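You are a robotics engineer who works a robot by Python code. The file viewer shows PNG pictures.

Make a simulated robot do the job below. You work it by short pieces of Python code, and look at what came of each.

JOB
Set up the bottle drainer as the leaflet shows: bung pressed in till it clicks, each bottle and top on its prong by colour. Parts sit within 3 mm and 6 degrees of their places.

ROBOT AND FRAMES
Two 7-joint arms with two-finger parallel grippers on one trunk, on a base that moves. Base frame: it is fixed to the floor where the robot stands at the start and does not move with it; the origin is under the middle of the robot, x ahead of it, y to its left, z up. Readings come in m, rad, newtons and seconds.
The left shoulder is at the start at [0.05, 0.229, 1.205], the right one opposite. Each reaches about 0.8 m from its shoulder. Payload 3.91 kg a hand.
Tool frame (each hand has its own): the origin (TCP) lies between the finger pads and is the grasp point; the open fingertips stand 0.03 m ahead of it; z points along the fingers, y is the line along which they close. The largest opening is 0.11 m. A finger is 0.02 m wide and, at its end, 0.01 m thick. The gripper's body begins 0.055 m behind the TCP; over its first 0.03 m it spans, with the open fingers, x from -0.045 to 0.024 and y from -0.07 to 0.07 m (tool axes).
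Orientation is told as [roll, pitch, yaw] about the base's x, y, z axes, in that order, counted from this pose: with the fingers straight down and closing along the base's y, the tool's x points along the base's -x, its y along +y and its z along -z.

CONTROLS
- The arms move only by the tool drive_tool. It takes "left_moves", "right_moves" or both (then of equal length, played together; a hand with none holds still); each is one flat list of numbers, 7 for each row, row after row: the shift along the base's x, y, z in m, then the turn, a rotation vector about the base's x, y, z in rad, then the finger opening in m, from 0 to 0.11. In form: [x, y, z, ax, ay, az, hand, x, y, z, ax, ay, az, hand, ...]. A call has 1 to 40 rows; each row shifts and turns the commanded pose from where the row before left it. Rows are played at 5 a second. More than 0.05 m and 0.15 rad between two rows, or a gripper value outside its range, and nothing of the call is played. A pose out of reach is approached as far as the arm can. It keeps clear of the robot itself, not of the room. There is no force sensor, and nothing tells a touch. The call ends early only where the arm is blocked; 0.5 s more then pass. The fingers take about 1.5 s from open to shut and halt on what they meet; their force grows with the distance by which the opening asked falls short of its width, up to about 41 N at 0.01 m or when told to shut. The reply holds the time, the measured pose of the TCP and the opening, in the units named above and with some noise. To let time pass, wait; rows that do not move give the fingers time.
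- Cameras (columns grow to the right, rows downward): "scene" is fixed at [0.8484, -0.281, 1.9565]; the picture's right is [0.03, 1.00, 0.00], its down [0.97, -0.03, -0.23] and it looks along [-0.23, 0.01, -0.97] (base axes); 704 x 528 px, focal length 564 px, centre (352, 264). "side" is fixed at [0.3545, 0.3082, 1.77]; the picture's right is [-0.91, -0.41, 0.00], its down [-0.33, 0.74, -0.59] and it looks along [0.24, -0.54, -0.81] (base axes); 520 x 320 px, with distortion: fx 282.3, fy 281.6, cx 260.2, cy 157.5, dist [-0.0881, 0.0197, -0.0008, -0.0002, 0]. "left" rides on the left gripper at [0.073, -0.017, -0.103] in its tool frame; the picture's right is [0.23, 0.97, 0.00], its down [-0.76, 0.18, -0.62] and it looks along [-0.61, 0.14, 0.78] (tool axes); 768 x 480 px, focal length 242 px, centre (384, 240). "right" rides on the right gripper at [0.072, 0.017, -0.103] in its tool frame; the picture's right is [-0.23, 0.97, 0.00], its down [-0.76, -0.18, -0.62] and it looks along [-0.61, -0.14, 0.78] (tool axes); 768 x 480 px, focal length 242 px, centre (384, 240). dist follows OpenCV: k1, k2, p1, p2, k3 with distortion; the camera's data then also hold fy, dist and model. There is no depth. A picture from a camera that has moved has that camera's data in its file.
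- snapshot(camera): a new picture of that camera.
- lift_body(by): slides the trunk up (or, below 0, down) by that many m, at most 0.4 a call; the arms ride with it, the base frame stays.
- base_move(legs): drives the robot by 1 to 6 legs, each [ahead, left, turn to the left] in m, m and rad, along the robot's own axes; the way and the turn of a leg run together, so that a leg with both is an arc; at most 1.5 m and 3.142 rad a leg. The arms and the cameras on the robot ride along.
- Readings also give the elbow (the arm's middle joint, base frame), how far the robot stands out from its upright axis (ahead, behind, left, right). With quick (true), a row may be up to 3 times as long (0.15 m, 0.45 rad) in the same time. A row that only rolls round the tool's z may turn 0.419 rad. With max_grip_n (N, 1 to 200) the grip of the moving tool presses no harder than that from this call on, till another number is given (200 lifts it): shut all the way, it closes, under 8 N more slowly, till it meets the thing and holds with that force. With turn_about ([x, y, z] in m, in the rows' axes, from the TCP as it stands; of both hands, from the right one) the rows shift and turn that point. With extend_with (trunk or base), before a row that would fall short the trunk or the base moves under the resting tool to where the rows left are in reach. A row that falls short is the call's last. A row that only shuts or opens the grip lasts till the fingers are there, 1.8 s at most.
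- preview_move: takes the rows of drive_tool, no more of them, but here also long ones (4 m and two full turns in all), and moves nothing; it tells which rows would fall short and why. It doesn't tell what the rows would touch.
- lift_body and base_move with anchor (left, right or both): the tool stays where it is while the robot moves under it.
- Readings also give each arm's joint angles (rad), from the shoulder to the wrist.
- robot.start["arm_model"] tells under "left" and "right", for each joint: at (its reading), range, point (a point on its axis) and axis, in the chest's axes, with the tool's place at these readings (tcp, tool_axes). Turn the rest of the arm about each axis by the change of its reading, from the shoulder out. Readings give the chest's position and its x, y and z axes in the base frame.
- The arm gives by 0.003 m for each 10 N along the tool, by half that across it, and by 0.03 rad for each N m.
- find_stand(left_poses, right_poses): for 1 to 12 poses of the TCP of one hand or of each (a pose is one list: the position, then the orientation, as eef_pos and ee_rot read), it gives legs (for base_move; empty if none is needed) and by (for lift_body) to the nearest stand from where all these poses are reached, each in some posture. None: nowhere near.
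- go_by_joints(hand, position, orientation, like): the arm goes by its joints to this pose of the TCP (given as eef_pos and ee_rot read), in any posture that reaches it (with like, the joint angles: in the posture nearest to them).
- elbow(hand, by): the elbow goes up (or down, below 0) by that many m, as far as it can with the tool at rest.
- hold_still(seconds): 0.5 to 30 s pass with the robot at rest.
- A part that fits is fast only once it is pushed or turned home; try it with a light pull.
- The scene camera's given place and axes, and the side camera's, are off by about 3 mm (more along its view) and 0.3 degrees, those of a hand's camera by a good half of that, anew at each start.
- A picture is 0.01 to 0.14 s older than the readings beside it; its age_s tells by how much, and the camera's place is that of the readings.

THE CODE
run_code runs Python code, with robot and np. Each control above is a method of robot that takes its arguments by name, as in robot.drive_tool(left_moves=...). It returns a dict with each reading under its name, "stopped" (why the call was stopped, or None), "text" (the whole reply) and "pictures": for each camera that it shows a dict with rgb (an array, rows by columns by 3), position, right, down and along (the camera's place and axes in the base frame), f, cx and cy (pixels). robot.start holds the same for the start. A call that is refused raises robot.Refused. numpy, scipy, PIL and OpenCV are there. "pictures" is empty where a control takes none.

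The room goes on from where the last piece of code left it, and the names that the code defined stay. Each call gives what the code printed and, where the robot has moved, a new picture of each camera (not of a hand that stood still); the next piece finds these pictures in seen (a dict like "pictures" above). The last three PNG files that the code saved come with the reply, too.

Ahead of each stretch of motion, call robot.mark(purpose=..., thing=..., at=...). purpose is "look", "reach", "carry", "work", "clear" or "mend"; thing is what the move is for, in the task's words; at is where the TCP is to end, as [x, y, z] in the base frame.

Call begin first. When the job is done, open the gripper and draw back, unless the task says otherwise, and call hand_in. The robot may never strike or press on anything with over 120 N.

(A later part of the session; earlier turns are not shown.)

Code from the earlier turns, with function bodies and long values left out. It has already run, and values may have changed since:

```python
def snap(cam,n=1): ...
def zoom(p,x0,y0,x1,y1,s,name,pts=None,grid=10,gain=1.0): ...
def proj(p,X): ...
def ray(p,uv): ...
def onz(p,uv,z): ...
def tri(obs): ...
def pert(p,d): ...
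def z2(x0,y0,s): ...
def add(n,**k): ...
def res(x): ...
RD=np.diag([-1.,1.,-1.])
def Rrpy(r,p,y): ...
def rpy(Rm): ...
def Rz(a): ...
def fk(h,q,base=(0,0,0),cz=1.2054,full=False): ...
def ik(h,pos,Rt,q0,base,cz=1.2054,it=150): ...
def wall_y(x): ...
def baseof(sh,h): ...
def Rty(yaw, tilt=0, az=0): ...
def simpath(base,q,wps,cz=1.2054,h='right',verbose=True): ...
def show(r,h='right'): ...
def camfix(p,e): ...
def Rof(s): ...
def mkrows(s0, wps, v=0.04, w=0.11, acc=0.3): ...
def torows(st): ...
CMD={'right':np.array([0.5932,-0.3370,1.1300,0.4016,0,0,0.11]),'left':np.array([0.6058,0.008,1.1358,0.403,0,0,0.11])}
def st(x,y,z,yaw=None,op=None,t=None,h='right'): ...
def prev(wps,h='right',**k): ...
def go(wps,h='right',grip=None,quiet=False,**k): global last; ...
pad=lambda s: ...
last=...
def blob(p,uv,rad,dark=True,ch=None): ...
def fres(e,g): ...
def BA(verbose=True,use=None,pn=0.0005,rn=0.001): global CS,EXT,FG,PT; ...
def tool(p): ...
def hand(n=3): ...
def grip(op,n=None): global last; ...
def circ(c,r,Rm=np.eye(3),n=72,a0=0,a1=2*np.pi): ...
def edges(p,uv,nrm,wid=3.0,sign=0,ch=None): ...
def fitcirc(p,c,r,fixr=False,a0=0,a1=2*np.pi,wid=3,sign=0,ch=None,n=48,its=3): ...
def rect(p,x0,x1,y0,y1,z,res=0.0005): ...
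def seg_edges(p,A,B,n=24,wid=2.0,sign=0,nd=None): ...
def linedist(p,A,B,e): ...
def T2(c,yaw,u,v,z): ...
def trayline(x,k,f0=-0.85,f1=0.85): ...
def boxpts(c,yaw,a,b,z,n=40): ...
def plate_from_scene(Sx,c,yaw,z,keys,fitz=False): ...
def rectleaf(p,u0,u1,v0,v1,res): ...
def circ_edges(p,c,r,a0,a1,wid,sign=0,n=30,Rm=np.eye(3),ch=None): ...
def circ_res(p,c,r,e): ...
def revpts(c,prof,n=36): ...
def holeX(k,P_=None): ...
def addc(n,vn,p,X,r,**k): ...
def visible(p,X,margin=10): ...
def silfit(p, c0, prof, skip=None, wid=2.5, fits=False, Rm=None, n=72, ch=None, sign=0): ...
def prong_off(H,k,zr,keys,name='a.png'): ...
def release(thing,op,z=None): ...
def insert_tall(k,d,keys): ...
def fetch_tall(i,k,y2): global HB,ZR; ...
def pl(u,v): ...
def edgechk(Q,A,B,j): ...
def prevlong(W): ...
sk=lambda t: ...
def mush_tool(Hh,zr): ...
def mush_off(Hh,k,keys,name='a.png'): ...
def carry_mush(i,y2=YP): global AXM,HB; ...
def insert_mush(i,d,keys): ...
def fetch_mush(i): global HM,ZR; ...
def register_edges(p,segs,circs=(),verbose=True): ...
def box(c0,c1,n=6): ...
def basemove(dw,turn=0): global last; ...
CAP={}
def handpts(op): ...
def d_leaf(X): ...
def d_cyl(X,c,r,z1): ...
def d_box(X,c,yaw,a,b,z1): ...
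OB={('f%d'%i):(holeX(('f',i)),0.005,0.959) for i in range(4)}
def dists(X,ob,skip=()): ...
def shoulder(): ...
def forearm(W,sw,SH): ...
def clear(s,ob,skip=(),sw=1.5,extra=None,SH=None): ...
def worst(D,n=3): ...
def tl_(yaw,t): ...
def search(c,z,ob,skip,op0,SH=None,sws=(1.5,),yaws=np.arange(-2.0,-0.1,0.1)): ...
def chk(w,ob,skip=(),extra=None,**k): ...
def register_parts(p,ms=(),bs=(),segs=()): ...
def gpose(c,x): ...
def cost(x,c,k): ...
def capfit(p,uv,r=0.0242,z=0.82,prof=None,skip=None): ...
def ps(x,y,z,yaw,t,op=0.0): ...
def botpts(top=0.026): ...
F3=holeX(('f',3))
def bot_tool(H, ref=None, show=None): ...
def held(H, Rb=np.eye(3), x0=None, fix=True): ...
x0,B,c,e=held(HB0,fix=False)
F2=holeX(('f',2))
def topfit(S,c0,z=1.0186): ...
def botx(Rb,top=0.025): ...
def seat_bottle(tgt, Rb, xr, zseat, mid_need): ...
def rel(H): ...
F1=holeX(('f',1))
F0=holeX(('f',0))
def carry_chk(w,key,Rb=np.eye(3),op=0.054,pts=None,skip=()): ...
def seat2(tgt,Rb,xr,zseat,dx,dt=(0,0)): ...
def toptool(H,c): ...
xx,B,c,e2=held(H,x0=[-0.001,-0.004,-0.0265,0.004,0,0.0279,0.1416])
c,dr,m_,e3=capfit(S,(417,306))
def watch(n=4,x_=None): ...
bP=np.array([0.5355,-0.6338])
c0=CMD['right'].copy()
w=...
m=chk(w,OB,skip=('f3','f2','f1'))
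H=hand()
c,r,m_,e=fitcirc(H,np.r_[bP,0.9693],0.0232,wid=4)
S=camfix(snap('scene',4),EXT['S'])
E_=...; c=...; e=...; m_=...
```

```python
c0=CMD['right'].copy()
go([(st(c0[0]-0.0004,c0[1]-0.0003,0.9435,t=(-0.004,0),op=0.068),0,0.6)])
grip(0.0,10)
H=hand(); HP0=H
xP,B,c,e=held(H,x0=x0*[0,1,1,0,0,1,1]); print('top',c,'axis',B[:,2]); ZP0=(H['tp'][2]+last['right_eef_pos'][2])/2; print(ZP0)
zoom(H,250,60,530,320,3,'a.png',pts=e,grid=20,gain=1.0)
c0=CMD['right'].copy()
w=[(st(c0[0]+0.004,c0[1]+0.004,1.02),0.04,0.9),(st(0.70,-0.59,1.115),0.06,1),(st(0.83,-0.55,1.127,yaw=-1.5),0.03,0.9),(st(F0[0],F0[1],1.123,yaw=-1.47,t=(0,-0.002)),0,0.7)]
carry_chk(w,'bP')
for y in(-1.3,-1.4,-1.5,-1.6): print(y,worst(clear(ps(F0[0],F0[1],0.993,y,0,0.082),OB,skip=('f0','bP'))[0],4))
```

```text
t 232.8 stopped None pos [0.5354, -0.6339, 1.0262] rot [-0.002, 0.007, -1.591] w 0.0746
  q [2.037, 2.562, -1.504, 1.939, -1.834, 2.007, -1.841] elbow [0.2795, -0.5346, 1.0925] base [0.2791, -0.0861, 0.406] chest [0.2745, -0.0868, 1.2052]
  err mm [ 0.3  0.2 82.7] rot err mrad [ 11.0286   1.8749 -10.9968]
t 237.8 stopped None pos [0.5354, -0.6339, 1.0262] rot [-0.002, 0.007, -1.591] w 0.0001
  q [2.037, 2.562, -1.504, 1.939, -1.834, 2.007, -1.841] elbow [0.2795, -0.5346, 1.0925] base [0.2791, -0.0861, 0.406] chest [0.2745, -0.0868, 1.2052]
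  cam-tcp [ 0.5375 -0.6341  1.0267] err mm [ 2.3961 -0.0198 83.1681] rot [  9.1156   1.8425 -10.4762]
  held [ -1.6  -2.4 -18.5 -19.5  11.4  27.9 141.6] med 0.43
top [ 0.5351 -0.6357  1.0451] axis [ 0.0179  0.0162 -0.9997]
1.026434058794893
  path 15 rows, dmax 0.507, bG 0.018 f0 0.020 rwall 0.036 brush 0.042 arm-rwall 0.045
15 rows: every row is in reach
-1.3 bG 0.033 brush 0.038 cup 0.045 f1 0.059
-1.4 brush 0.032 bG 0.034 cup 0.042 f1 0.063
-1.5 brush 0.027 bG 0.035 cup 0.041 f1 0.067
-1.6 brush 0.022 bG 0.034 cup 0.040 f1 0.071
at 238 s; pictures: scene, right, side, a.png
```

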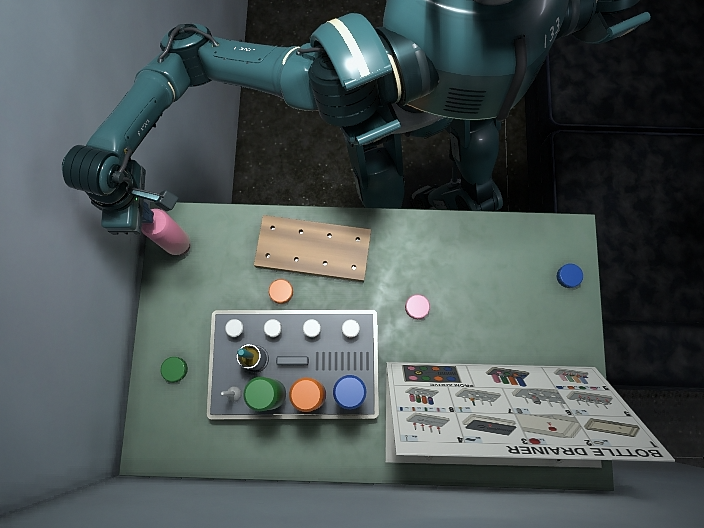

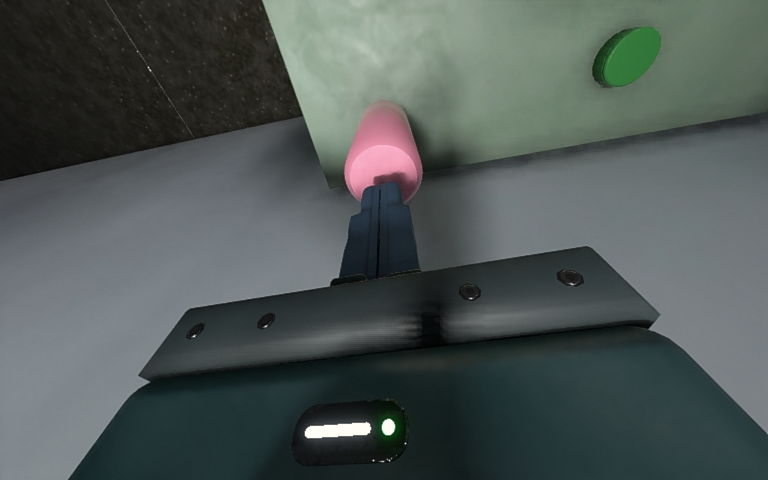

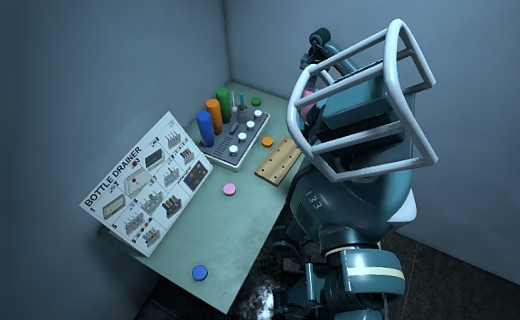

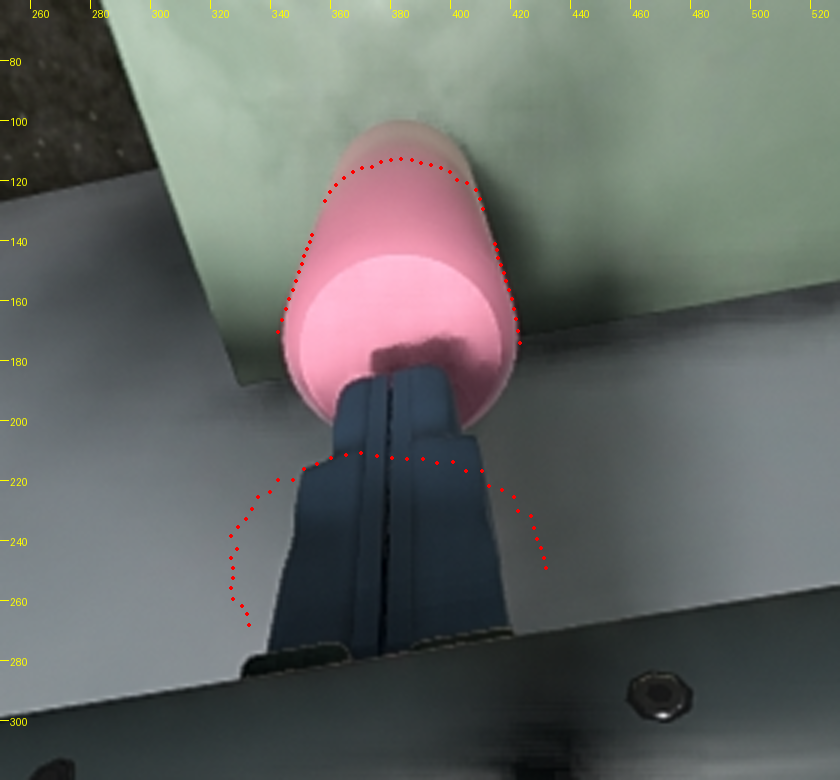

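```python
CMD['right']=np.array([0.5360,-0.6340,1.0264,-1.591,0.006,0.001,0.0])
_go=go
def go(wps,h='right',**k):
    r=_go(wps,h=h,**k) if h!='right' else _go(wps,**k)
    e=np.array(r[h+'_eef_pos'])-CMD[h][:3]
    if np.linalg.norm(e)>0.007: print(r['text']); raise RuntimeError('fell short')
    return r
for j in robot.start['arm_model']['right']['joints'] if 'joints' in robot.start['arm_model']['right'] else []: print(j['range'])
w=[(st(0.536,-0.634,1.02,op=0.07),0,1),(st(0.5357,-0.6342,0.9445,t=(0,0),op=0.068),0,0.6)]
prev([(st(0.5357,-0.6342,0.9445,t=(0,0),op=0.0),0,0.6)])
prev([(st(0.5357,-0.6342,0.9445,yaw=-1.3,t=(0,0),op=0.0),0,0.6)])
prev([(st(0.55,-0.63,1.02,t=(0,0),op=0.0),0,0.6)])
print(robot.start['arm_model']['right'])
```

```text
6 rows: right hand would fall short: row 2, 3, 4, 5 (row 2: joint 2, 6 at its end (1 is at the shoulder); short by 0.017 m and 0.0 rad; another posture of the arm reaches the last pose; with extend_with the robot looks for a place from which the rows are in reach)
7 rows: right hand would fall short: row 2, 3, 4, 5 (row 2: joint 2, 6 at its end (1 is at the shoulder); short by 0.013 m and 0.052 rad; another posture of the arm reaches the last pose; with extend_with the robot looks for a place from which the rows are in reach)
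3 rows: every row is in reach
{'at': [0.84352, 1.87082, -0.50824, 2.27975, -1.18543, 1.70414, -2.5981], 'range': [[-1.15192, 2.96706], [-0.40143, 2.56563], [-2.56563, 2.56563], [0.03491, 2.51327], [-2.86234, 2.86234], [-2.00713, 2.00713], [-3.00197, 3.00197]], 'point': [[0.05, -0.1646, 0.0], [0.05, -0.229, 0.0], [0.0295, -0.3178, 0.0183], [0.0001, -0.528, 0.0678], [0.0903, -0.4952, 0.088], [0.2633, -0.3906, 0.1151], [0.2633, -0.3906, 0.0601]], 'axis': [[0.0, -1.0, 0.0], [-0.6648, 0.0, -0.747], [-0.2208, -0.9553, 0.1965], [-0.2999, 0.2582, 0.9184], [0.8482, 0.5127, 0.1328], [-0.5173, 0.8558, -0.0002], [0.0, -0.0002, -1.0]], 'slides': [False, False, False, False, False, False, False], 'tcp': [0.2633, -0.3906, -0.0749], 'tool_axes': [[-1.0, -0.0001, 0.0], [-0.0001, 1.0, -0.0002], [0.0, -0.0002, -1.0]]}
at 238 s; pictures: scene, side
```

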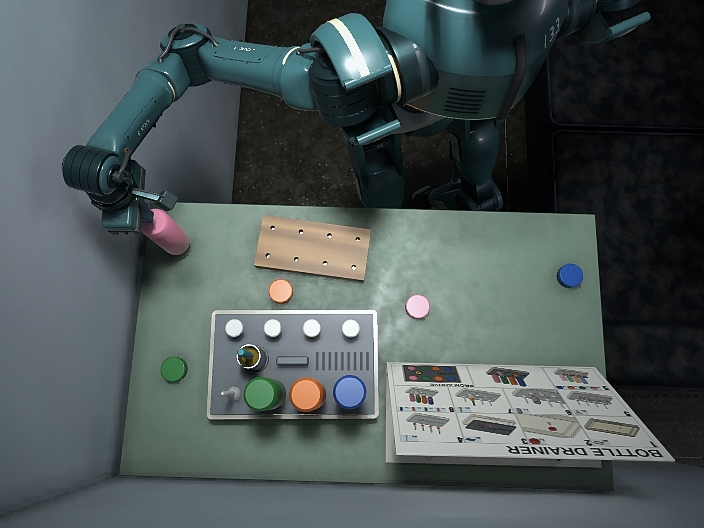

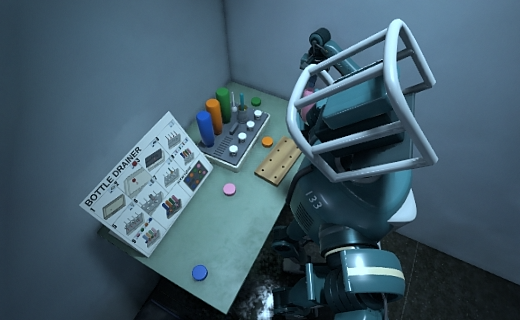

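```python
def pv(w,s0=None,**k):
    s=mkrows(CMD['right'] if s0 is None else s0,w); rows=torows(s)
    if len(rows)>40: rows=torows(s[np.unique(np.linspace(0,len(s)-1,41).round().astype(int))])
    return robot.preview_move(right_moves=rows.ravel().tolist(),**k)['text']
bP=np.array([0.5357,-0.6341])
s0=CMD['right'].copy(); s0[6]=0.078
for yaw in (-1.59,-1.2,-0.8,-2.0,-2.4):
    for t in (-0.2,-0.1,0.1,0.2,0.3):
        w=[(ps(bP[0],bP[1],1.0,yaw,t,0.078),0.01,0.8),(ps(bP[0],bP[1],0.9445,yaw,t,0.07),0,0.6)]
        tx=pv(w,s0); D_,d,E=clear(w[-1][0],OB,skip=('bP',))
        print(yaw,t,tx[:110],'|',worst(D_,2))
```

```text
-1.59 -0.2 every row is in reach | rwall -0.003 arm-rwall 0.006
-1.59 -0.1 right hand would fall short: row 2, 3, 4 (row 2: joint 2, 6 at its end (1 is at the shoulder); short by 0.008  | rwall 0.019 arm-rwall 0.025
-1.59 0.1 right hand would fall short: row 2, 3, 4, 5 (row 2: joint 2, 6 at its end (1 is at the shoulder); short by 0.0 | rwall 0.043 arm-rwall 0.063
-1.59 0.2 right hand would fall short: row 2, 3, 4, 5, 6, 7 (row 2: joint 2, 6 at its end (1 is at the shoulder); short  | rwall 0.051 arm-rwall 0.082
-1.59 0.3 right hand would fall short: row 2, 3, 4, 5, 6, 7, 8 (row 2: joint 2, 6 at its end (1 is at the shoulder); sho | rwall 0.059 arm-rwall 0.100
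-1.2 -0.2 every row is in reach | rwall 0.001 arm-rwall 0.010
-1.2 -0.1 every row is in reach | rwall 0.021 arm-rwall 0.027
-1.2 0.1 right hand would fall short: row 2, 3, 4, 5, 6, 7, 8, 9 (row 2: joint 2, 6 at its end (1 is at the shoulder);  | rwall 0.041 arm-rwall 0.061
-1.2 0.2 right hand would fall short: row 2, 3, 4, 5, 6, 7, 8, 9, 10 (row 2: joint 2, 6 at its end (1 is at the shoulde | rwall 0.048 arm-rwall 0.078
-1.2 0.3 right hand would fall short: row 2, 3, 4, 5, 6, 7, 8, 9, 10 (row 2: joint 2, 6 at its end (1 is at the shoulde | rwall 0.047 arm-rwall 0.095
-0.8 -0.2 every row is in reach | rwall 0.011 arm-rwall 0.019
-0.8 -0.1 every row is in reach | rwall 0.018 arm-rwall 0.031
-0.8 0.1 right hand would fall short: row 3, 5, 7, 10, 11, 12, 13, 14 (row 3: joint 2, 6 at its end (1 is at the should | rwall 0.029 arm-rwall 0.057
-0.8 0.2 right hand would fall short: row 8, 9, 10, 11, 12, 13, 14 (row 8: joint 2, 6 at its end (1 is at the shoulder) | rwall 0.033 arm-rwall 0.070
-0.8 0.3 right hand would fall short: row 3, 4, 5, 6, 7, 8, 9, 10, 11, 12, 13, 14 (row 3: joint 2, 6 at its end (1 is a | rwall 0.036 arm-rwall 0.082
-2.0 -0.2 right hand would fall short: row 3, 5, 7, 8, 9 (row 3: joint 2, 6 at its end (1 is at the shoulder); short by  | rwall -0.000 arm-rwall 0.009
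-2.0 -0.1 right hand would fall short: row 3, 5, 6, 7, 8, 9 (row 3: joint 2, 6 at its end (1 is at the shoulder); short  | rwall 0.020 arm-rwall 0.026
-2.0 0.1 right hand would fall short: row 3, 5, 6 (row 3: joint 2, 6 at its end (1 is at the shoulder); short by 0.005  | rwall 0.041 arm-rwall 0.062
-2.0 0.2 right hand would fall short: row 3, 5 (row 3: joint 2, 6 at its end (1 is at the shoulder); short by 0.004 m a | rwall 0.048 arm-rwall 0.079
-2.0 0.3 right hand would fall short: row 4 (row 4: joint 2, 6 at its end (1 is at the shoulder); short by 0.004 m and  | rwall 0.049 arm-rwall 0.096
-2.4 -0.2 right hand would fall short: row 3, 5, 7, 9, 11, 12, 13, 14 (row 3: joint 2, 6 at its end (1 is at the shoulde | rwall 0.010 arm-rwall 0.017
-2.4 -0.1 right hand would fall short: row 5, 7, 9, 11, 12, 13, 14 (row 5: joint 2, 6 at its end (1 is at the shoulder); | rwall 0.019 arm-rwall 0.030
-2.4 0.1 every row is in reach | rwall 0.031 arm-rwall 0.058
-2.4 0.2 every row is in reach | rwall 0.035 arm-rwall 0.071
-2.4 0.3 every row is in reach | rwall 0.038 arm-rwall 0.084
at 238 s; pictures: scene, side
```

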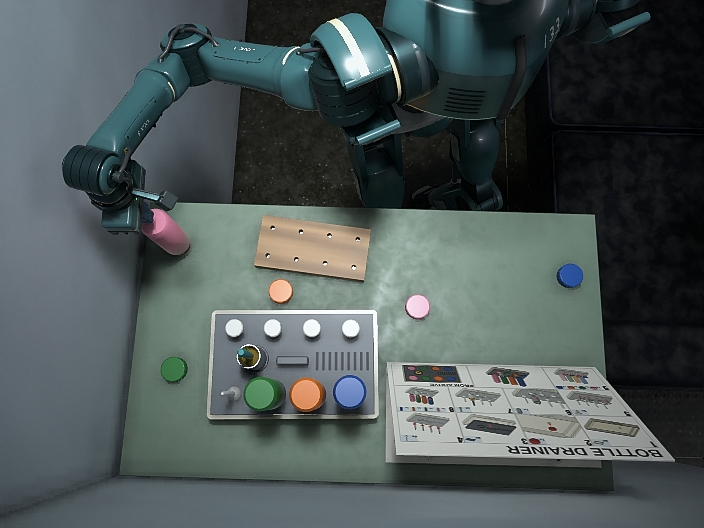

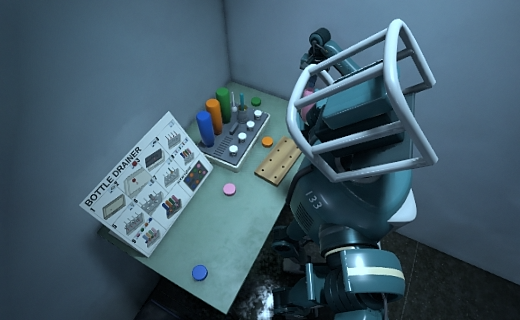

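```python
YK,TK=-2.4,0.22
w1=[(ps(bP[0],bP[1],1.017,YK,TK,0.08),0,1.0)]
w2=[(ps(bP[0],bP[1],0.9445,YK,TK,0.07),0,0.6)]
w3=[(ps(bP[0]+0.006,bP[1]+0.004,1.01,YK,TK,0.07),0.04,0.9),(ps(0.70,-0.59,1.115,-1.9,TK,0.07),0.06,1),(ps(0.83,-0.55,1.127,-1.5,TK,0.07),0.03,0.9),(ps(F0[0],F0[1],1.123,-1.42,TK,0.07),0,0.7)]
print(pv(w1)); print(pv(w1+w2)); print(pv(w1+w2+w3))
m=chk(w1,OB); chk(w1+w2,OB,skip=('bP',))
print(worst(clear(ps(F0[0],F0[1],0.993,-1.42,TK,0.082),OB,skip=('f0','bP'))[0],4))
assert 'every row' in pv(w1+w2+w3) and m>0.012
robot.mark(purpose='mend',thing='pink bottle (descent fell short at a joint limit)',at=[float(bP[0]),float(bP[1]),0.9445])
go(w1)
H=hand()
c,r,m_,e=fitcirc(H,np.r_[bP,0.9693],0.0232,wid=4); print(c,r,m_); cP_=c
print(pv(w2))
```

```text
every row is in reach
every row is in reach
every row is in reach
  path 11 rows, dmax 0.379, bP 0.017 rwall 0.036 arm-rwall 0.043 arm-bP 0.194 brush 0.197
  path 14 rows, dmax 0.379, rwall 0.036 arm-rwall 0.043 arm-bP 0.121 rack 0.163 brush 0.170
bG 0.022 brush 0.029 cup 0.044 bO 0.049
t 240.9 stopped None pos [0.5371, -0.6327, 1.0175] rot [-0.005, -0.224, -2.396] w 0.0801
  q [1.531, 2.501, -1.583, 1.998, -1.719, 1.677, -0.85] elbow [0.2709, -0.5574, 1.2182] base [0.2791, -0.0861, 0.406] chest [0.276, -0.0871, 1.2065]
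  err mm [1.4 1.4 0.5] rot err mrad [0.8822 6.2458 2.8991]
  cam-tcp [ 0.5377 -0.6339  1.0178] err mm [2.0339 0.2458 0.7546] rot [1.5717 6.531  1.1379]
[ 0.5354 -0.6338  0.9693] 0.023152244690577178 0.07740052620925676
every row is in reach
at 241 s; pictures: scene, right, side
```

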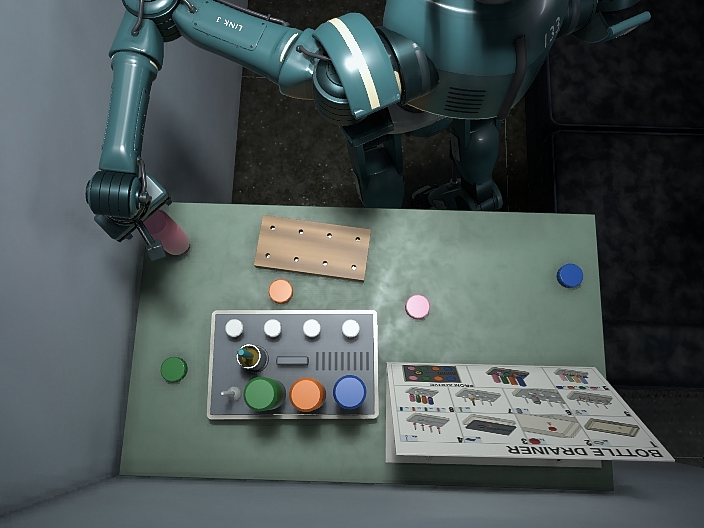

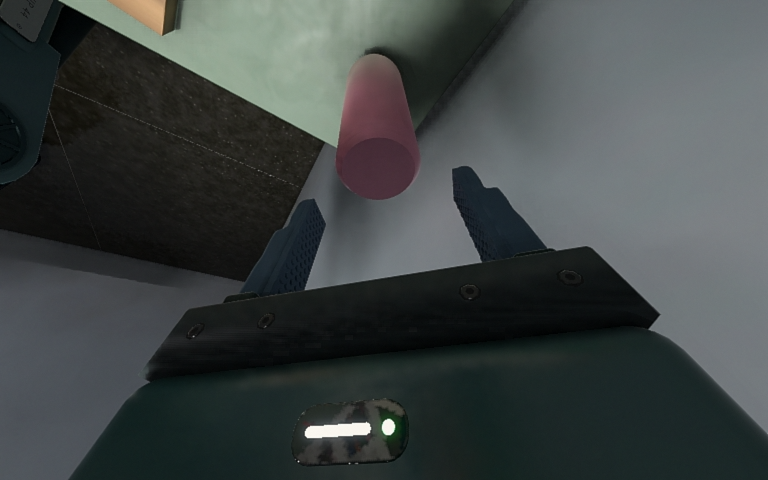

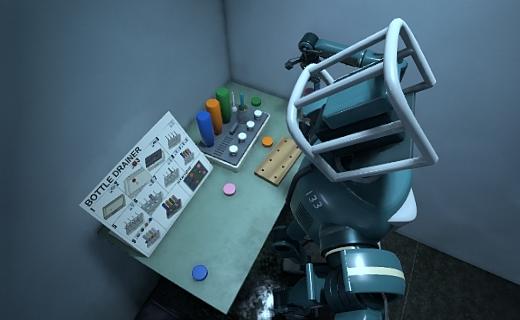

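```python
CMD['right'][:3]+=[0.0018,0.0006,0.0006]; CMD['right'][4:6]+=[0.001,0.006]; CMD['right'][3]+=0.002
go([(ps(cP_[0],cP_[1],0.9445,YK,TK,0.068),0,0.6)])
grip(0.0,10)
H=hand(); HP0=H
RbP=Rof(CMD['right']).T@Rz(YK)@RD
xP,B,c,e=held(H,RbP,x0=x0*[0,1,1,0,0,1,1]); print('top',c,'axis',B[:,2]); ZP0=(H['tp'][2]+last['right_eef_pos'][2])/2; print(ZP0)
zoom(H,250,20,530,320,3,'a.png',pts=e,grid=20,gain=1.3)
w=[(ps(bP[0]+0.006,bP[1]+0.004,1.01,YK,TK),0.04,0.9),(ps(0.70,-0.59,1.115,-1.9,TK),0.06,1),(ps(0.83,-0.55,1.127,-1.5,TK),0.03,0.9),(ps(F0[0],F0[1],1.123,-1.42,TK),0,0.7)]
carry_chk(w,'bP',RbP)
```

```text
t 242.2 stopped None pos [0.5357, -0.6339, 0.944] rot [-0.003, -0.218, -2.399] w 0.0681
  q [1.576, 2.477, -1.824, 1.967, -1.834, 1.496, -0.813] elbow [0.2763, -0.5587, 1.1978] base [0.2791, -0.0861, 0.406] chest [0.2755, -0.0871, 1.2063]
  err mm [ 0.3018 -0.1482 -0.5   ] rot err mrad [3.51   0.505  0.3482]
t 243.6 stopped None pos [0.535, -0.6336, 0.9457] rot [0.001, -0.217, -2.396] w 0.0535
  q [1.595, 2.487, -1.827, 1.97, -1.847, 1.501, -0.82] elbow [0.2766, -0.559, 1.1958] base [0.2791, -0.0861, 0.406] chest [0.2739, -0.0866, 1.2074]
  cam-tcp [ 0.5357 -0.635   0.9441] err mm [ 0.2688 -1.2757 -0.3593] rot [-0.7639 -3.8532  2.0753]
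  held [  0.4  -0.1 -25.2   2.7  -7.3  27.9 141.6] med 0.15
top [ 0.5358 -0.6347  0.9694] axis [-0.0033 -0.0037 -1.    ]
0.9449203474986876
  path 15 rows, dmax 0.483, bG 0.018 f0 0.020 rwall 0.036 brush 0.041 f1 0.052
15 rows: every row is in reach
at 244 s; pictures: scene, right, side, a.png
```

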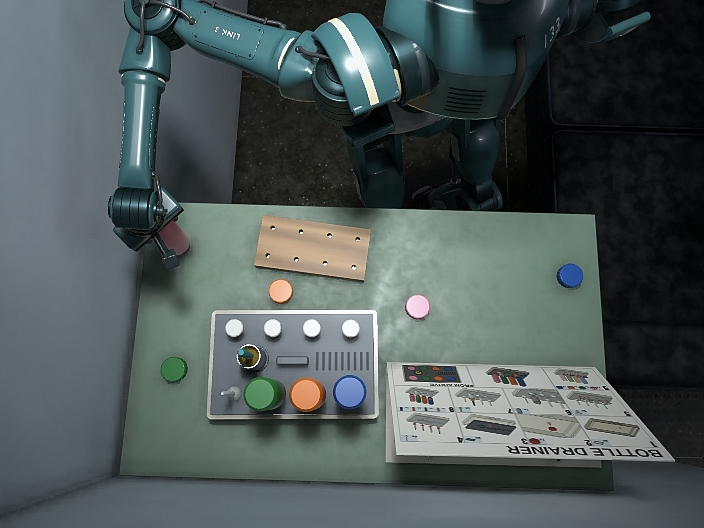

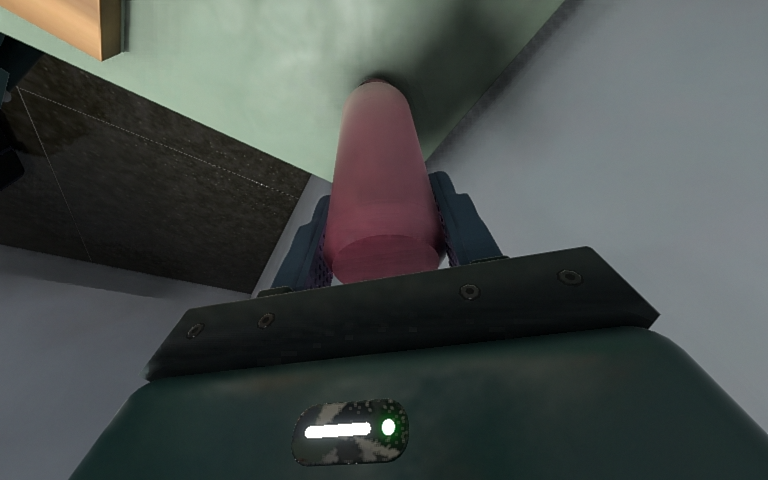

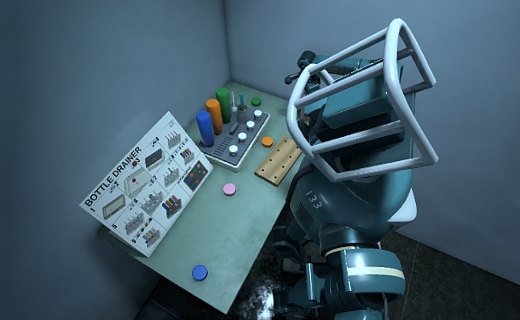

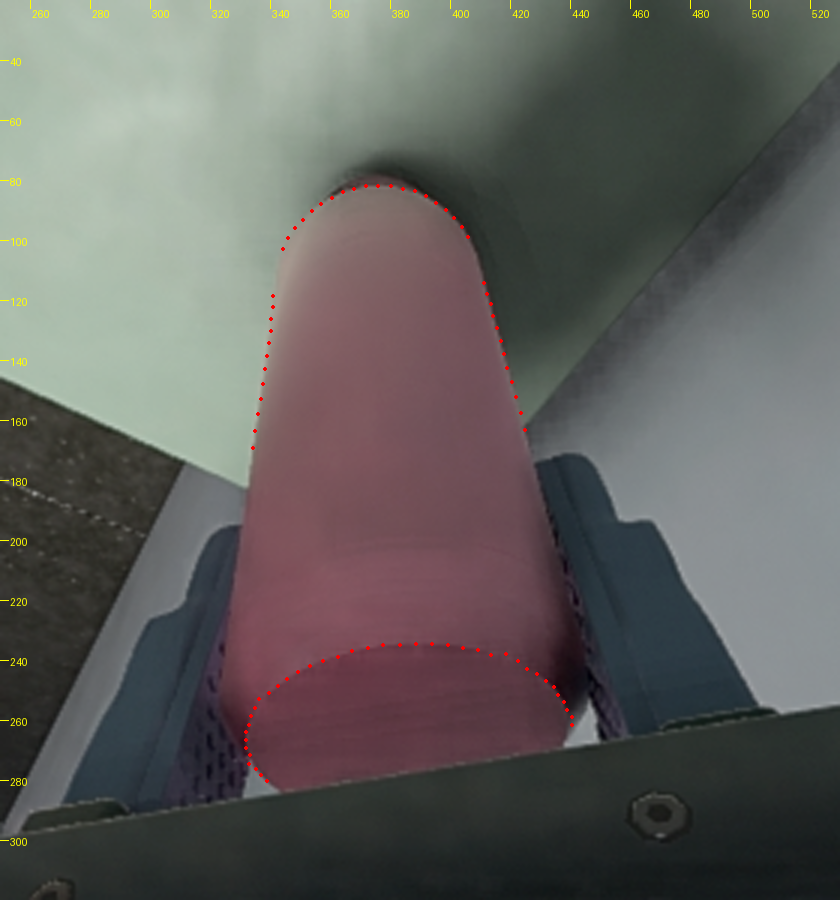

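```python
robot.mark(purpose='carry',thing='pink bottle onto its tall prong',at=[float(F0[0]),float(F0[1]),0.994])
go(w)
H=hand()
x1,B,c,e=held(H,RbP,x0=xP); neck=c+B[:,2]*0.17; print('top',c,'neck',neck,'axis',B[:,2],'prong',F0)
zoom(H,300,0,470,140,6,'a.png',pts=np.vstack([e]+[proj(H,circ(F0+[0,0,z],0.0133,n=20)) for z in (0,0.01)]),grid=20,gain=1.3)
cg,r,m_,e3=fitcirc(H,np.r_[F1[:2],1.0186],0.0232,fixr=True,a0=3.6,a1=5.8,wid=4); print('green top',cg-F1,m_)
```

```text
t 247.1 stopped None pos [0.8469, -0.5061, 1.1222] rot [0.004, -0.219, -1.423] w 0.0538
  q [1.079, 1.491, -0.71, 1.478, -1.88, 1.967, -1.445] elbow [0.5693, -0.5482, 1.2018] base [0.2791, -0.0861, 0.406] chest [0.2756, -0.0869, 1.2068]
  err mm [ 0.4186 -1.1598 -0.8   ] rot err mrad [ 1.5696 -3.7119 -2.129 ]
  cam-tcp [ 0.8468 -0.5067  1.1236] err mm [ 0.3027 -1.7679  0.607 ] rot [ 3.1099 -3.5388  0.3883]
  held [  0.1  -0.2 -25.    3.3  -5.8  27.9 141.6] med 0.15
top [ 0.8465 -0.5068  1.1486] neck [ 0.8467 -0.5073  0.9786] axis [ 0.0011 -0.0031 -1.    ] prong [ 0.8465 -0.5049  0.8493]
green top [ 0.0008 -0.0003  0.1693] 0.04209906033493353
at 247 s; pictures: scene, right, side, a.png
```

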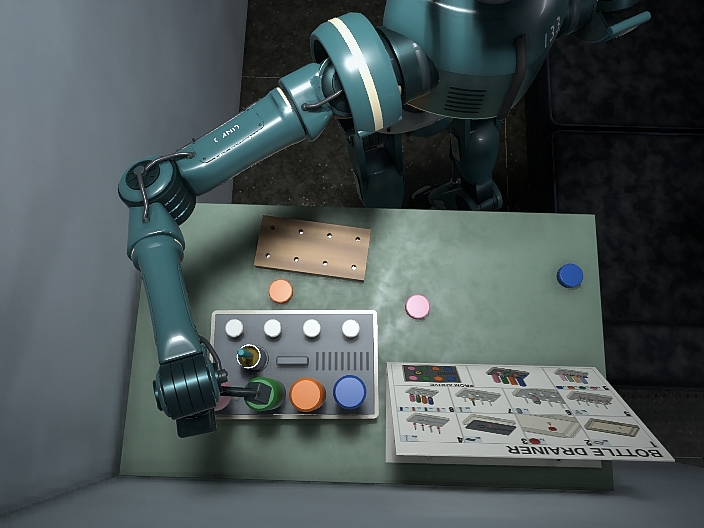

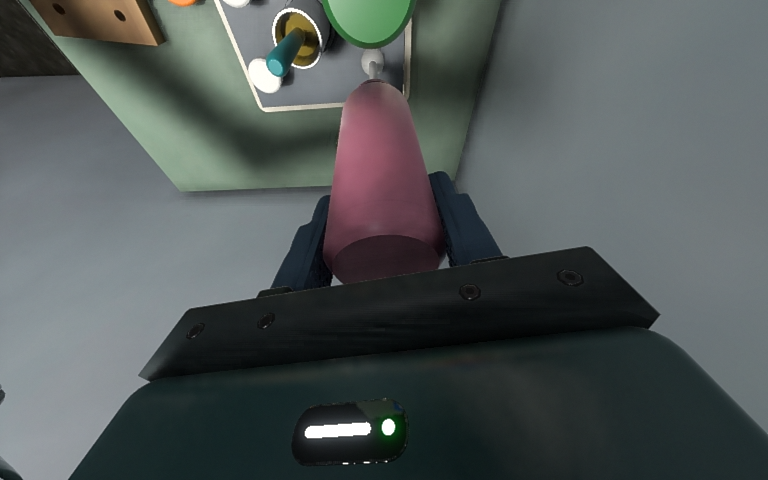

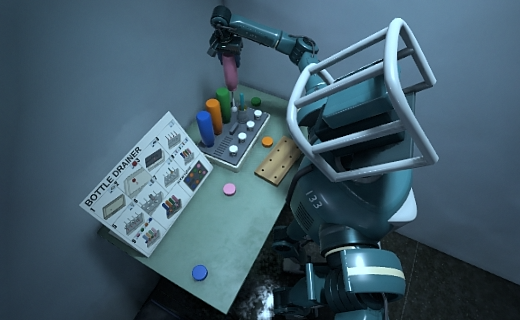

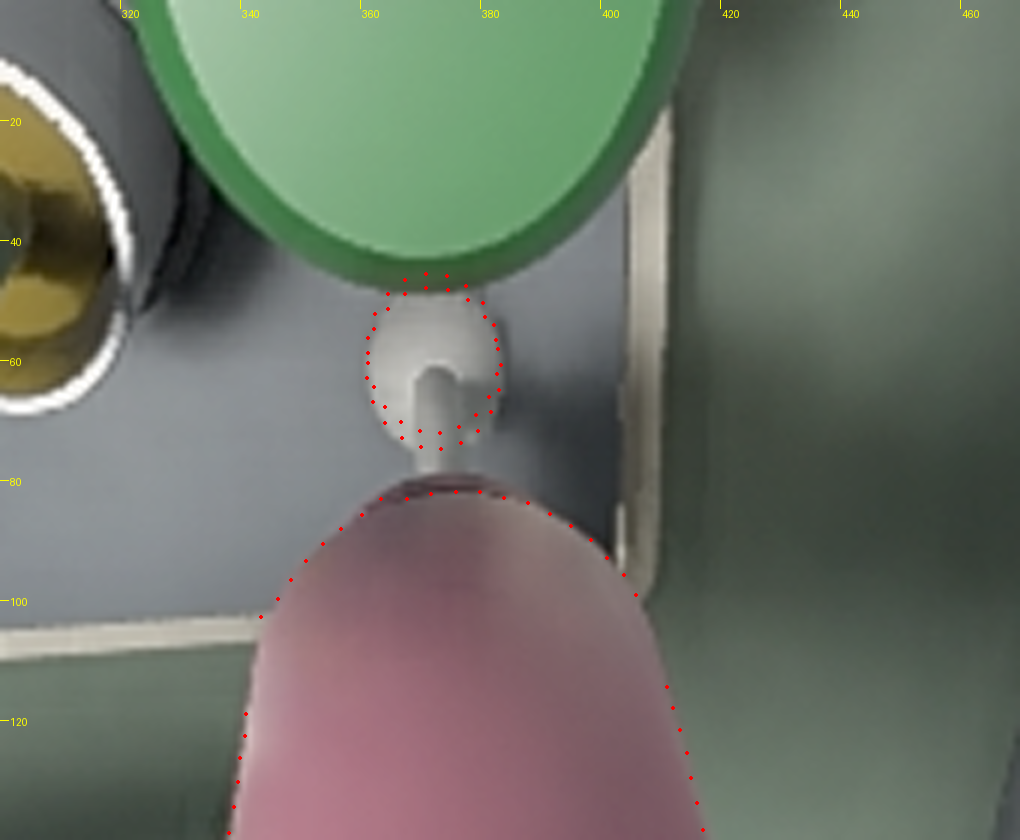

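```python
seat2(np.array([0.8467,-0.5053]),RbP,x1,0.9937,np.array([0.0002,0.0016]))
H=hand(1); c,e=toptool(H,np.r_[F0[:2],1.0185])
robot.mark(purpose='clear',thing='pink bottle',at=[float(v) for v in CMD['right'][:3]])
grip(0.0,3)
grip(0.08)
for i in range(4):
    H=hand(1); c,e=toptool(H,np.r_[F0[:2],1.0185])
zoom(H,250,120,530,320,3,'a.png',pts=e,grid=20,gain=1.5)
```

```text
cam-tcp [ 0.8476 -0.5036  1.0089] err mm [ 0.8921 -0.2738  0.2299] rot [ 1.8072 -3.329  -1.6526]
  mid [ 0.8465 -0.5041  0.9486] trim [ 0.2383 -1.1569]
t 249.6 stopped None pos [0.8453, -0.5047, 0.9937] rot [0.006, -0.219, -1.423] w 0.0538
  q [0.815, 1.557, -0.894, 1.529, -1.791, 1.536, -1.337] elbow [0.5526, -0.5533, 1.2026] base [0.2791, -0.0861, 0.406] chest [0.2755, -0.0868, 1.2068]
  err mm [-1.3814 -0.4343  1.0649] rot err mrad [ 1.8599 -5.6422 -1.6935]
  cam-tcp [ 0.8462 -0.5042  0.9936] err mm [-0.5077  0.0384  0.9994] rot [ 2.772  -4.9438 -3.1189]
   top [ 0.8459 -0.5044  1.0185] tool [ -5.46  -0.17 -24.26] 0.07
t 250.1 stopped None pos [0.8452, -0.5046, 0.9937] rot [0.006, -0.219, -1.423] w 0.0538
  q [0.813, 1.557, -0.894, 1.529, -1.791, 1.536, -1.337] elbow [0.5526, -0.5533, 1.2026] base [0.2791, -0.0861, 0.406] chest [0.2754, -0.0867, 1.2068]
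t 250.9 stopped None pos [0.8464, -0.5047, 0.9926] rot [0.004, -0.219, -1.423] w 0.0798
  q [0.812, 1.557, -0.895, 1.529, -1.791, 1.532, -1.335] elbow [0.5526, -0.5533, 1.2026] base [0.2791, -0.0861, 0.406] chest [0.2756, -0.0869, 1.2067]
  cam-tcp [ 0.8475 -0.5052  0.9923] err mm [ 0.7886 -0.8883 -0.37  ] rot [ 1.3608 -6.1143 -1.0321]
   top [ 0.8478 -0.5056  1.0185] tool [ -6.2    0.38 -25.5 ] 0.06
  cam-tcp [ 0.8475 -0.5052  0.9923] err mm [ 0.7886 -0.8883 -0.37  ] rot [ 1.3608 -6.1143 -1.0321]
   top [ 0.8478 -0.5056  1.0185] tool [ -6.2    0.38 -25.5 ] 0.06
  cam-tcp [ 0.8475 -0.5052  0.9923] err mm [ 0.7886 -0.8883 -0.37  ] rot [ 1.3608 -6.1143 -1.0321]
   top [ 0.8478 -0.5056  1.0185] tool [ -6.19   0.39 -25.5 ] 0.05
  cam-tcp [ 0.8475 -0.5052  0.9923] err mm [ 0.7886 -0.8883 -0.37  ] rot [ 1.3608 -6.1143 -1.0321]
   top [ 0.8478 -0.5056  1.0185] tool [ -6.2    0.38 -25.5 ] 0.06
at 251 s; pictures: scene, right, side, a.png
```

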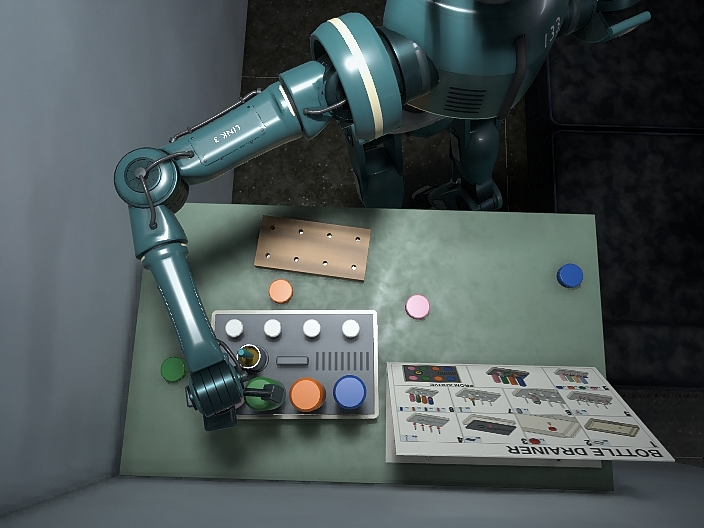

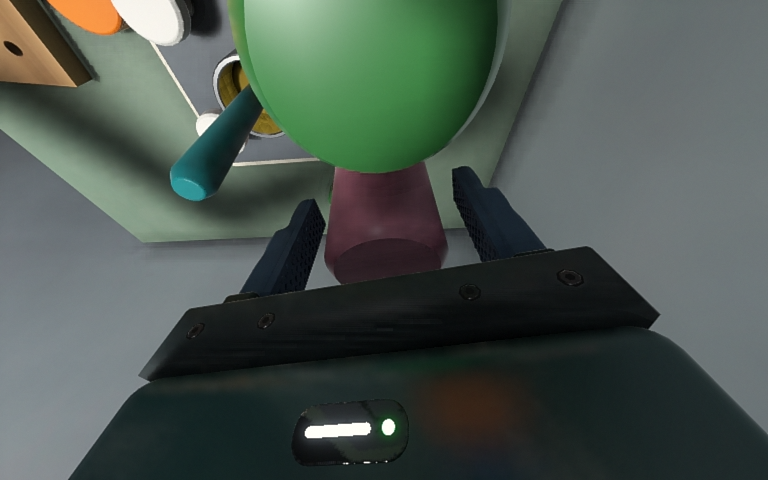

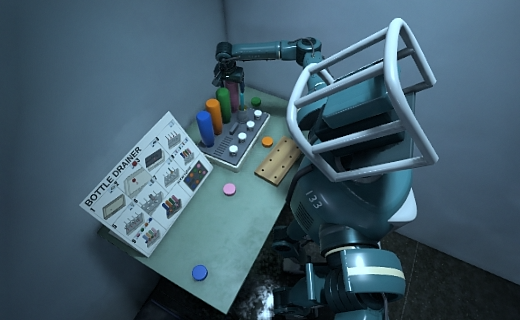

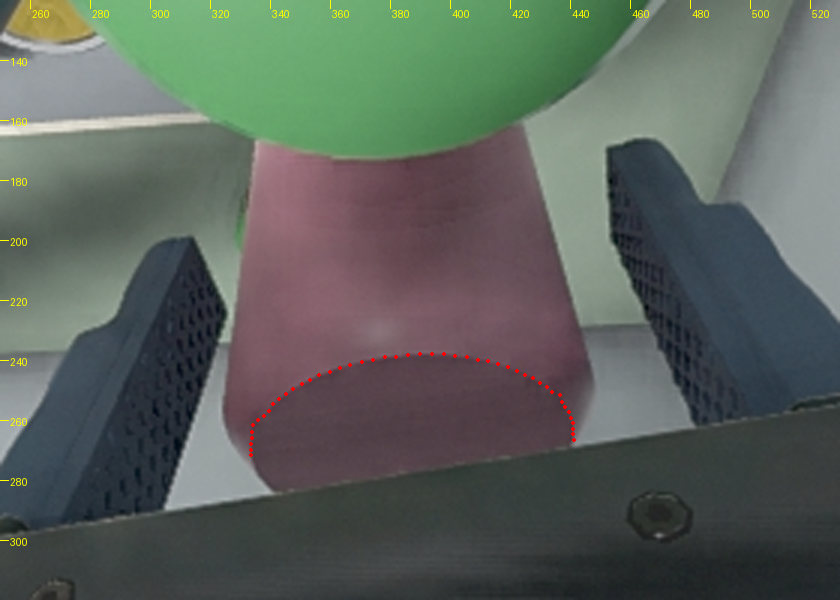

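```python
OB['bP']=(np.r_[F0[:2],1.02],0.0285,1.021)
bl=np.array([F3[0]-0.0031,F3[1]-0.0011]); c0=CMD['right'].copy()
for y in(-0.9,-1.1,-1.3,-1.5): print(y,worst(clear(ps(bl[0],bl[1],0.993,y,TK,0.08),OB,skip=('f3','bB'))[0],4))
YB2=-1.15
w=[(st(c0[0]+0.001,c0[1]+0.005,1.075,op=0.084),0.02,0.7),(ps(0.849,-0.40,1.085,-1.3,TK,0.084),0.03,1),(ps(bl[0],bl[1]-0.003,1.07,YB2,TK,0.084),0.02,0.9),(ps(bl[0],bl[1],0.9935,YB2,TK,0.076),0,0.6)]
m=chk(w,OB,skip=('f3','f2','f1','f0')); tx=pv(w); print(tx); assert m>0.008 and 'every row' in tx
robot.mark(purpose='mend',thing='blue bottle (3 mm off its prong after the release)',at=[float(bl[0]),float(bl[1]),0.9935])
go(w)
H=hand(); RbB=Rof(CMD['right']).T@Rz(YB2)@RD
c,e=toptool(H,np.r_[bl,1.0183])
xb,B,c,e=held(H,RbB,x0=np.r_[RbB.T@H['tR'].T@(c-H['tp']),0,0,0.0279,0.1416]); print('top',c,'neck',c+B[:,2]*0.17,'axis',B[:,2],'F3',F3)
zoom(H,250,20,530,320,3,'a.png',pts=e,grid=20,gain=1.5)
S=camfix(snap('scene',4),EXT['S']); E_=[]
for F in (F1,F0):
    c_,m_,e=topfit(S,F); print(np.round((c_-F)[:2]*1000,1),round(m_,2)); E_+=list(e)+list(proj(S,np.r_[F[:2],1.0186]))
zoom(S,180,360,350,440,7,'b.png',pts=E_,gain=1.3)
```

```text
-0.9 bO 0.013 leaf 0.027 f2 0.037 bG 0.078
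-1.1 bO 0.021 leaf 0.033 f2 0.045 bG 0.087
-1.3 bO 0.030 leaf 0.032 f2 0.054 n3 0.093
-1.5 leaf 0.033 bO 0.038 f2 0.062 n3 0.091
  path 14 rows, dmax 0.468, bB 0.009 bP 0.011 bG 0.022 bO 0.022 brush 0.029
every row is in reach
t 254.0 stopped None pos [0.8494, -0.2859, 0.9935] rot [0.002, -0.221, -1.154] w 0.0758
  q [1.154, 1.15, -1.124, 1.745, -1.92, 1.768, -1.065] elbow [0.6418, -0.479, 1.1566] base [0.2791, -0.0861, 0.406] chest [0.2743, -0.0871, 1.2065]
  err mm [-0.6729 -1.3687  0.    ] rot err mrad [-0.1199 -2.1896 -3.5626]
  cam-tcp [ 0.8488 -0.2856  0.9933] err mm [-1.3112 -1.0744 -0.2091] rot [-0.1633 -2.9639 -3.3983]
   top [ 0.8498 -0.2854  1.0183] tool [ -5.76   1.09 -24.34] 0.07
  held [ -0.6   1.1 -24.8   2.5  -0.9  27.9 141.6] med 0.15
top [ 0.8499 -0.2857  1.0181] neck [ 0.8501 -0.286   0.8481] axis [ 0.001 -0.002 -1.   ] F3 [ 0.8532 -0.2834  0.8493]
[-0.   0.4] 0.16
[0.2 0.4] 0.13
at 254 s; pictures: scene, right, side, a.png, b.png
```

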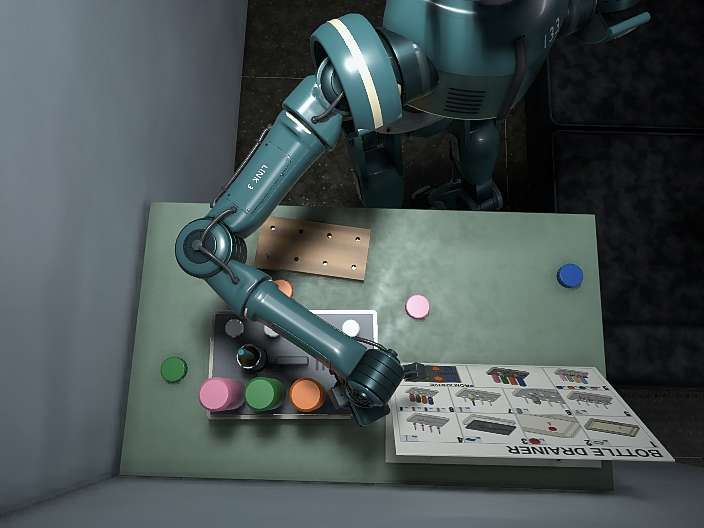

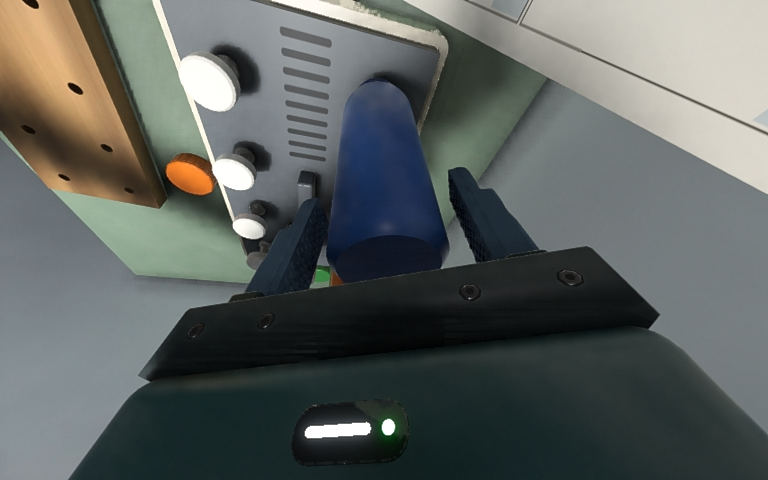

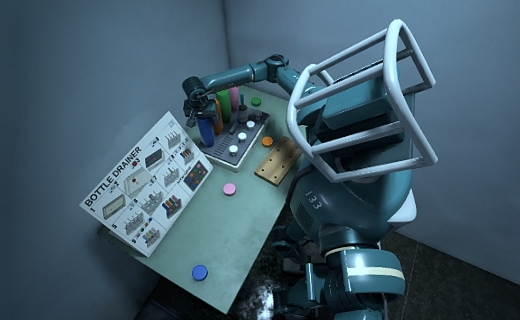

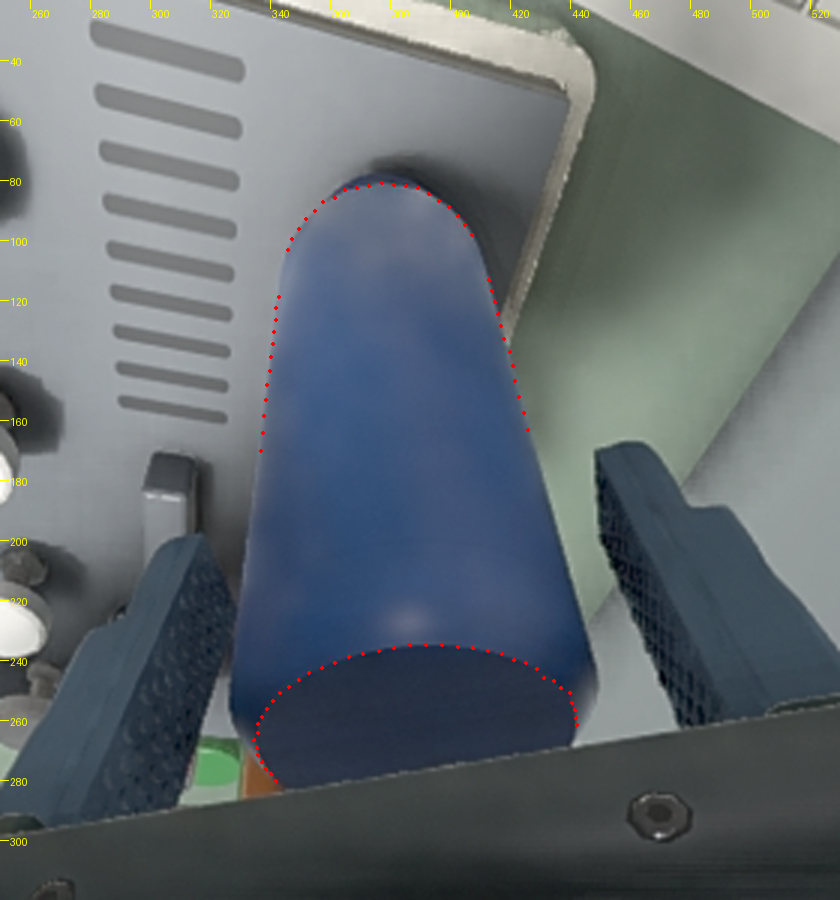

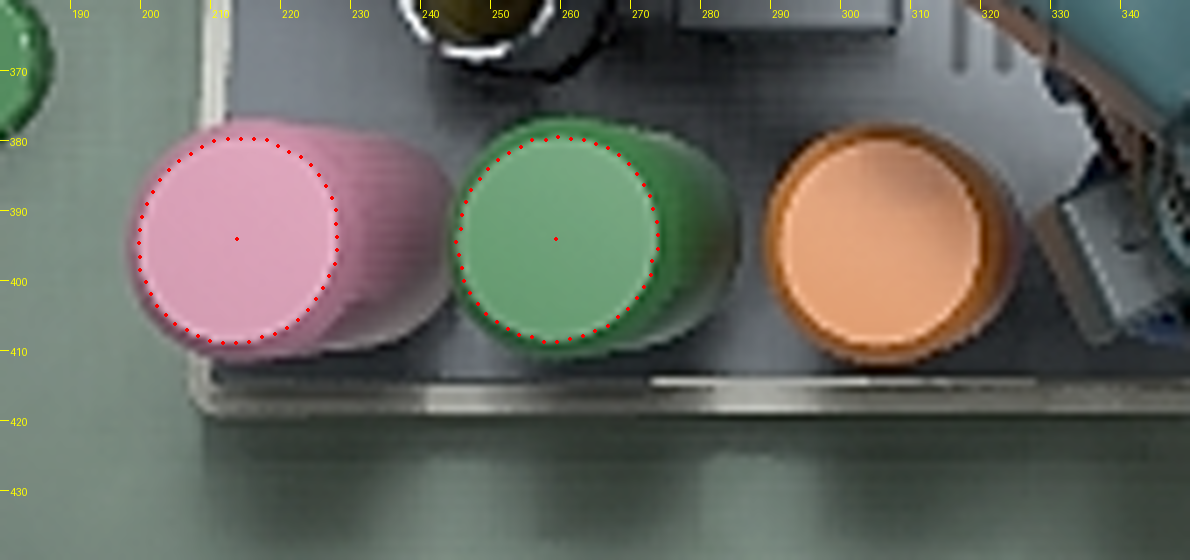

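```python
c0=CMD['right'].copy()
go([(st(c0[0]+0.001,c0[1]+0.00045,c0[2],op=0.064),0,1)],quiet=True)
grip(0.0,10)
H=hand(1); x_,B,c1,e=held(H,RbB,x0=xb); print('top',c1,'neck',c1+B[:,2]*0.17)
c0=CMD['right'].copy(); d=np.array([0.0031,0.0014])
go([(st(c0[0]+d[0]*0.2,c0[1]+d[1]*0.2,c0[2]+0.003),0.001,0.15),(st(c0[0]+d[0],c0[1]+d[1],c0[2]+0.003),0.001,0.15),(st(c0[0]+d[0],c0[1]+d[1],c0[2]-0.0012),0,0.15)])
H=hand(1); x_,B,c2,e=held(H,RbB,x0=xb); print('top',c2,'neck',c2+B[:,2]*0.17)
```

```text
t 256.0 stopped None pos [0.8506, -0.286, 0.9929] rot [0.001, -0.223, -1.154] w 0.054
  q [1.154, 1.145, -1.126, 1.74, -1.922, 1.768, -1.065] elbow [0.6444, -0.4762, 1.1536] base [0.2791, -0.0861, 0.406] chest [0.2743, -0.0871, 1.2065]
  cam-tcp [ 0.8504 -0.2828  0.9941] err mm [-0.6504  1.2486  0.5836] rot [ 0.013  -3.3703 -5.293 ]
  held [ -0.7  -0.1 -25.3   2.6  -1.1  27.9 141.6] med 0.16
top [ 0.8506 -0.2835  1.0194] neck [ 0.8508 -0.2839  0.8494]
t 256.7 stopped None pos [0.8539, -0.2828, 0.9937] rot [0.001, -0.223, -1.154] w 0.054
  q [1.159, 1.134, -1.126, 1.721, -1.925, 1.77, -1.072] elbow [0.6438, -0.4756, 1.1536] base [0.2791, -0.0861, 0.406] chest [0.2742, -0.087, 1.2065]
  err mm [-0.2729 -0.1187  1.4   ] rot err mrad [-2.344  -2.1112 -3.7803]
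  cam-tcp [ 0.8551 -0.2829  0.994 ] err mm [ 0.8809 -0.2301  1.7428] rot [-0.0431 -1.3159 -4.131 ]
  held [ -0.9  -0.1 -25.1   2.7   0.1  27.9 141.6] med 0.15
top [ 0.8553 -0.2837  1.0192] neck [ 0.8551 -0.2839  0.8492]
at 257 s; pictures: scene, right, side
```

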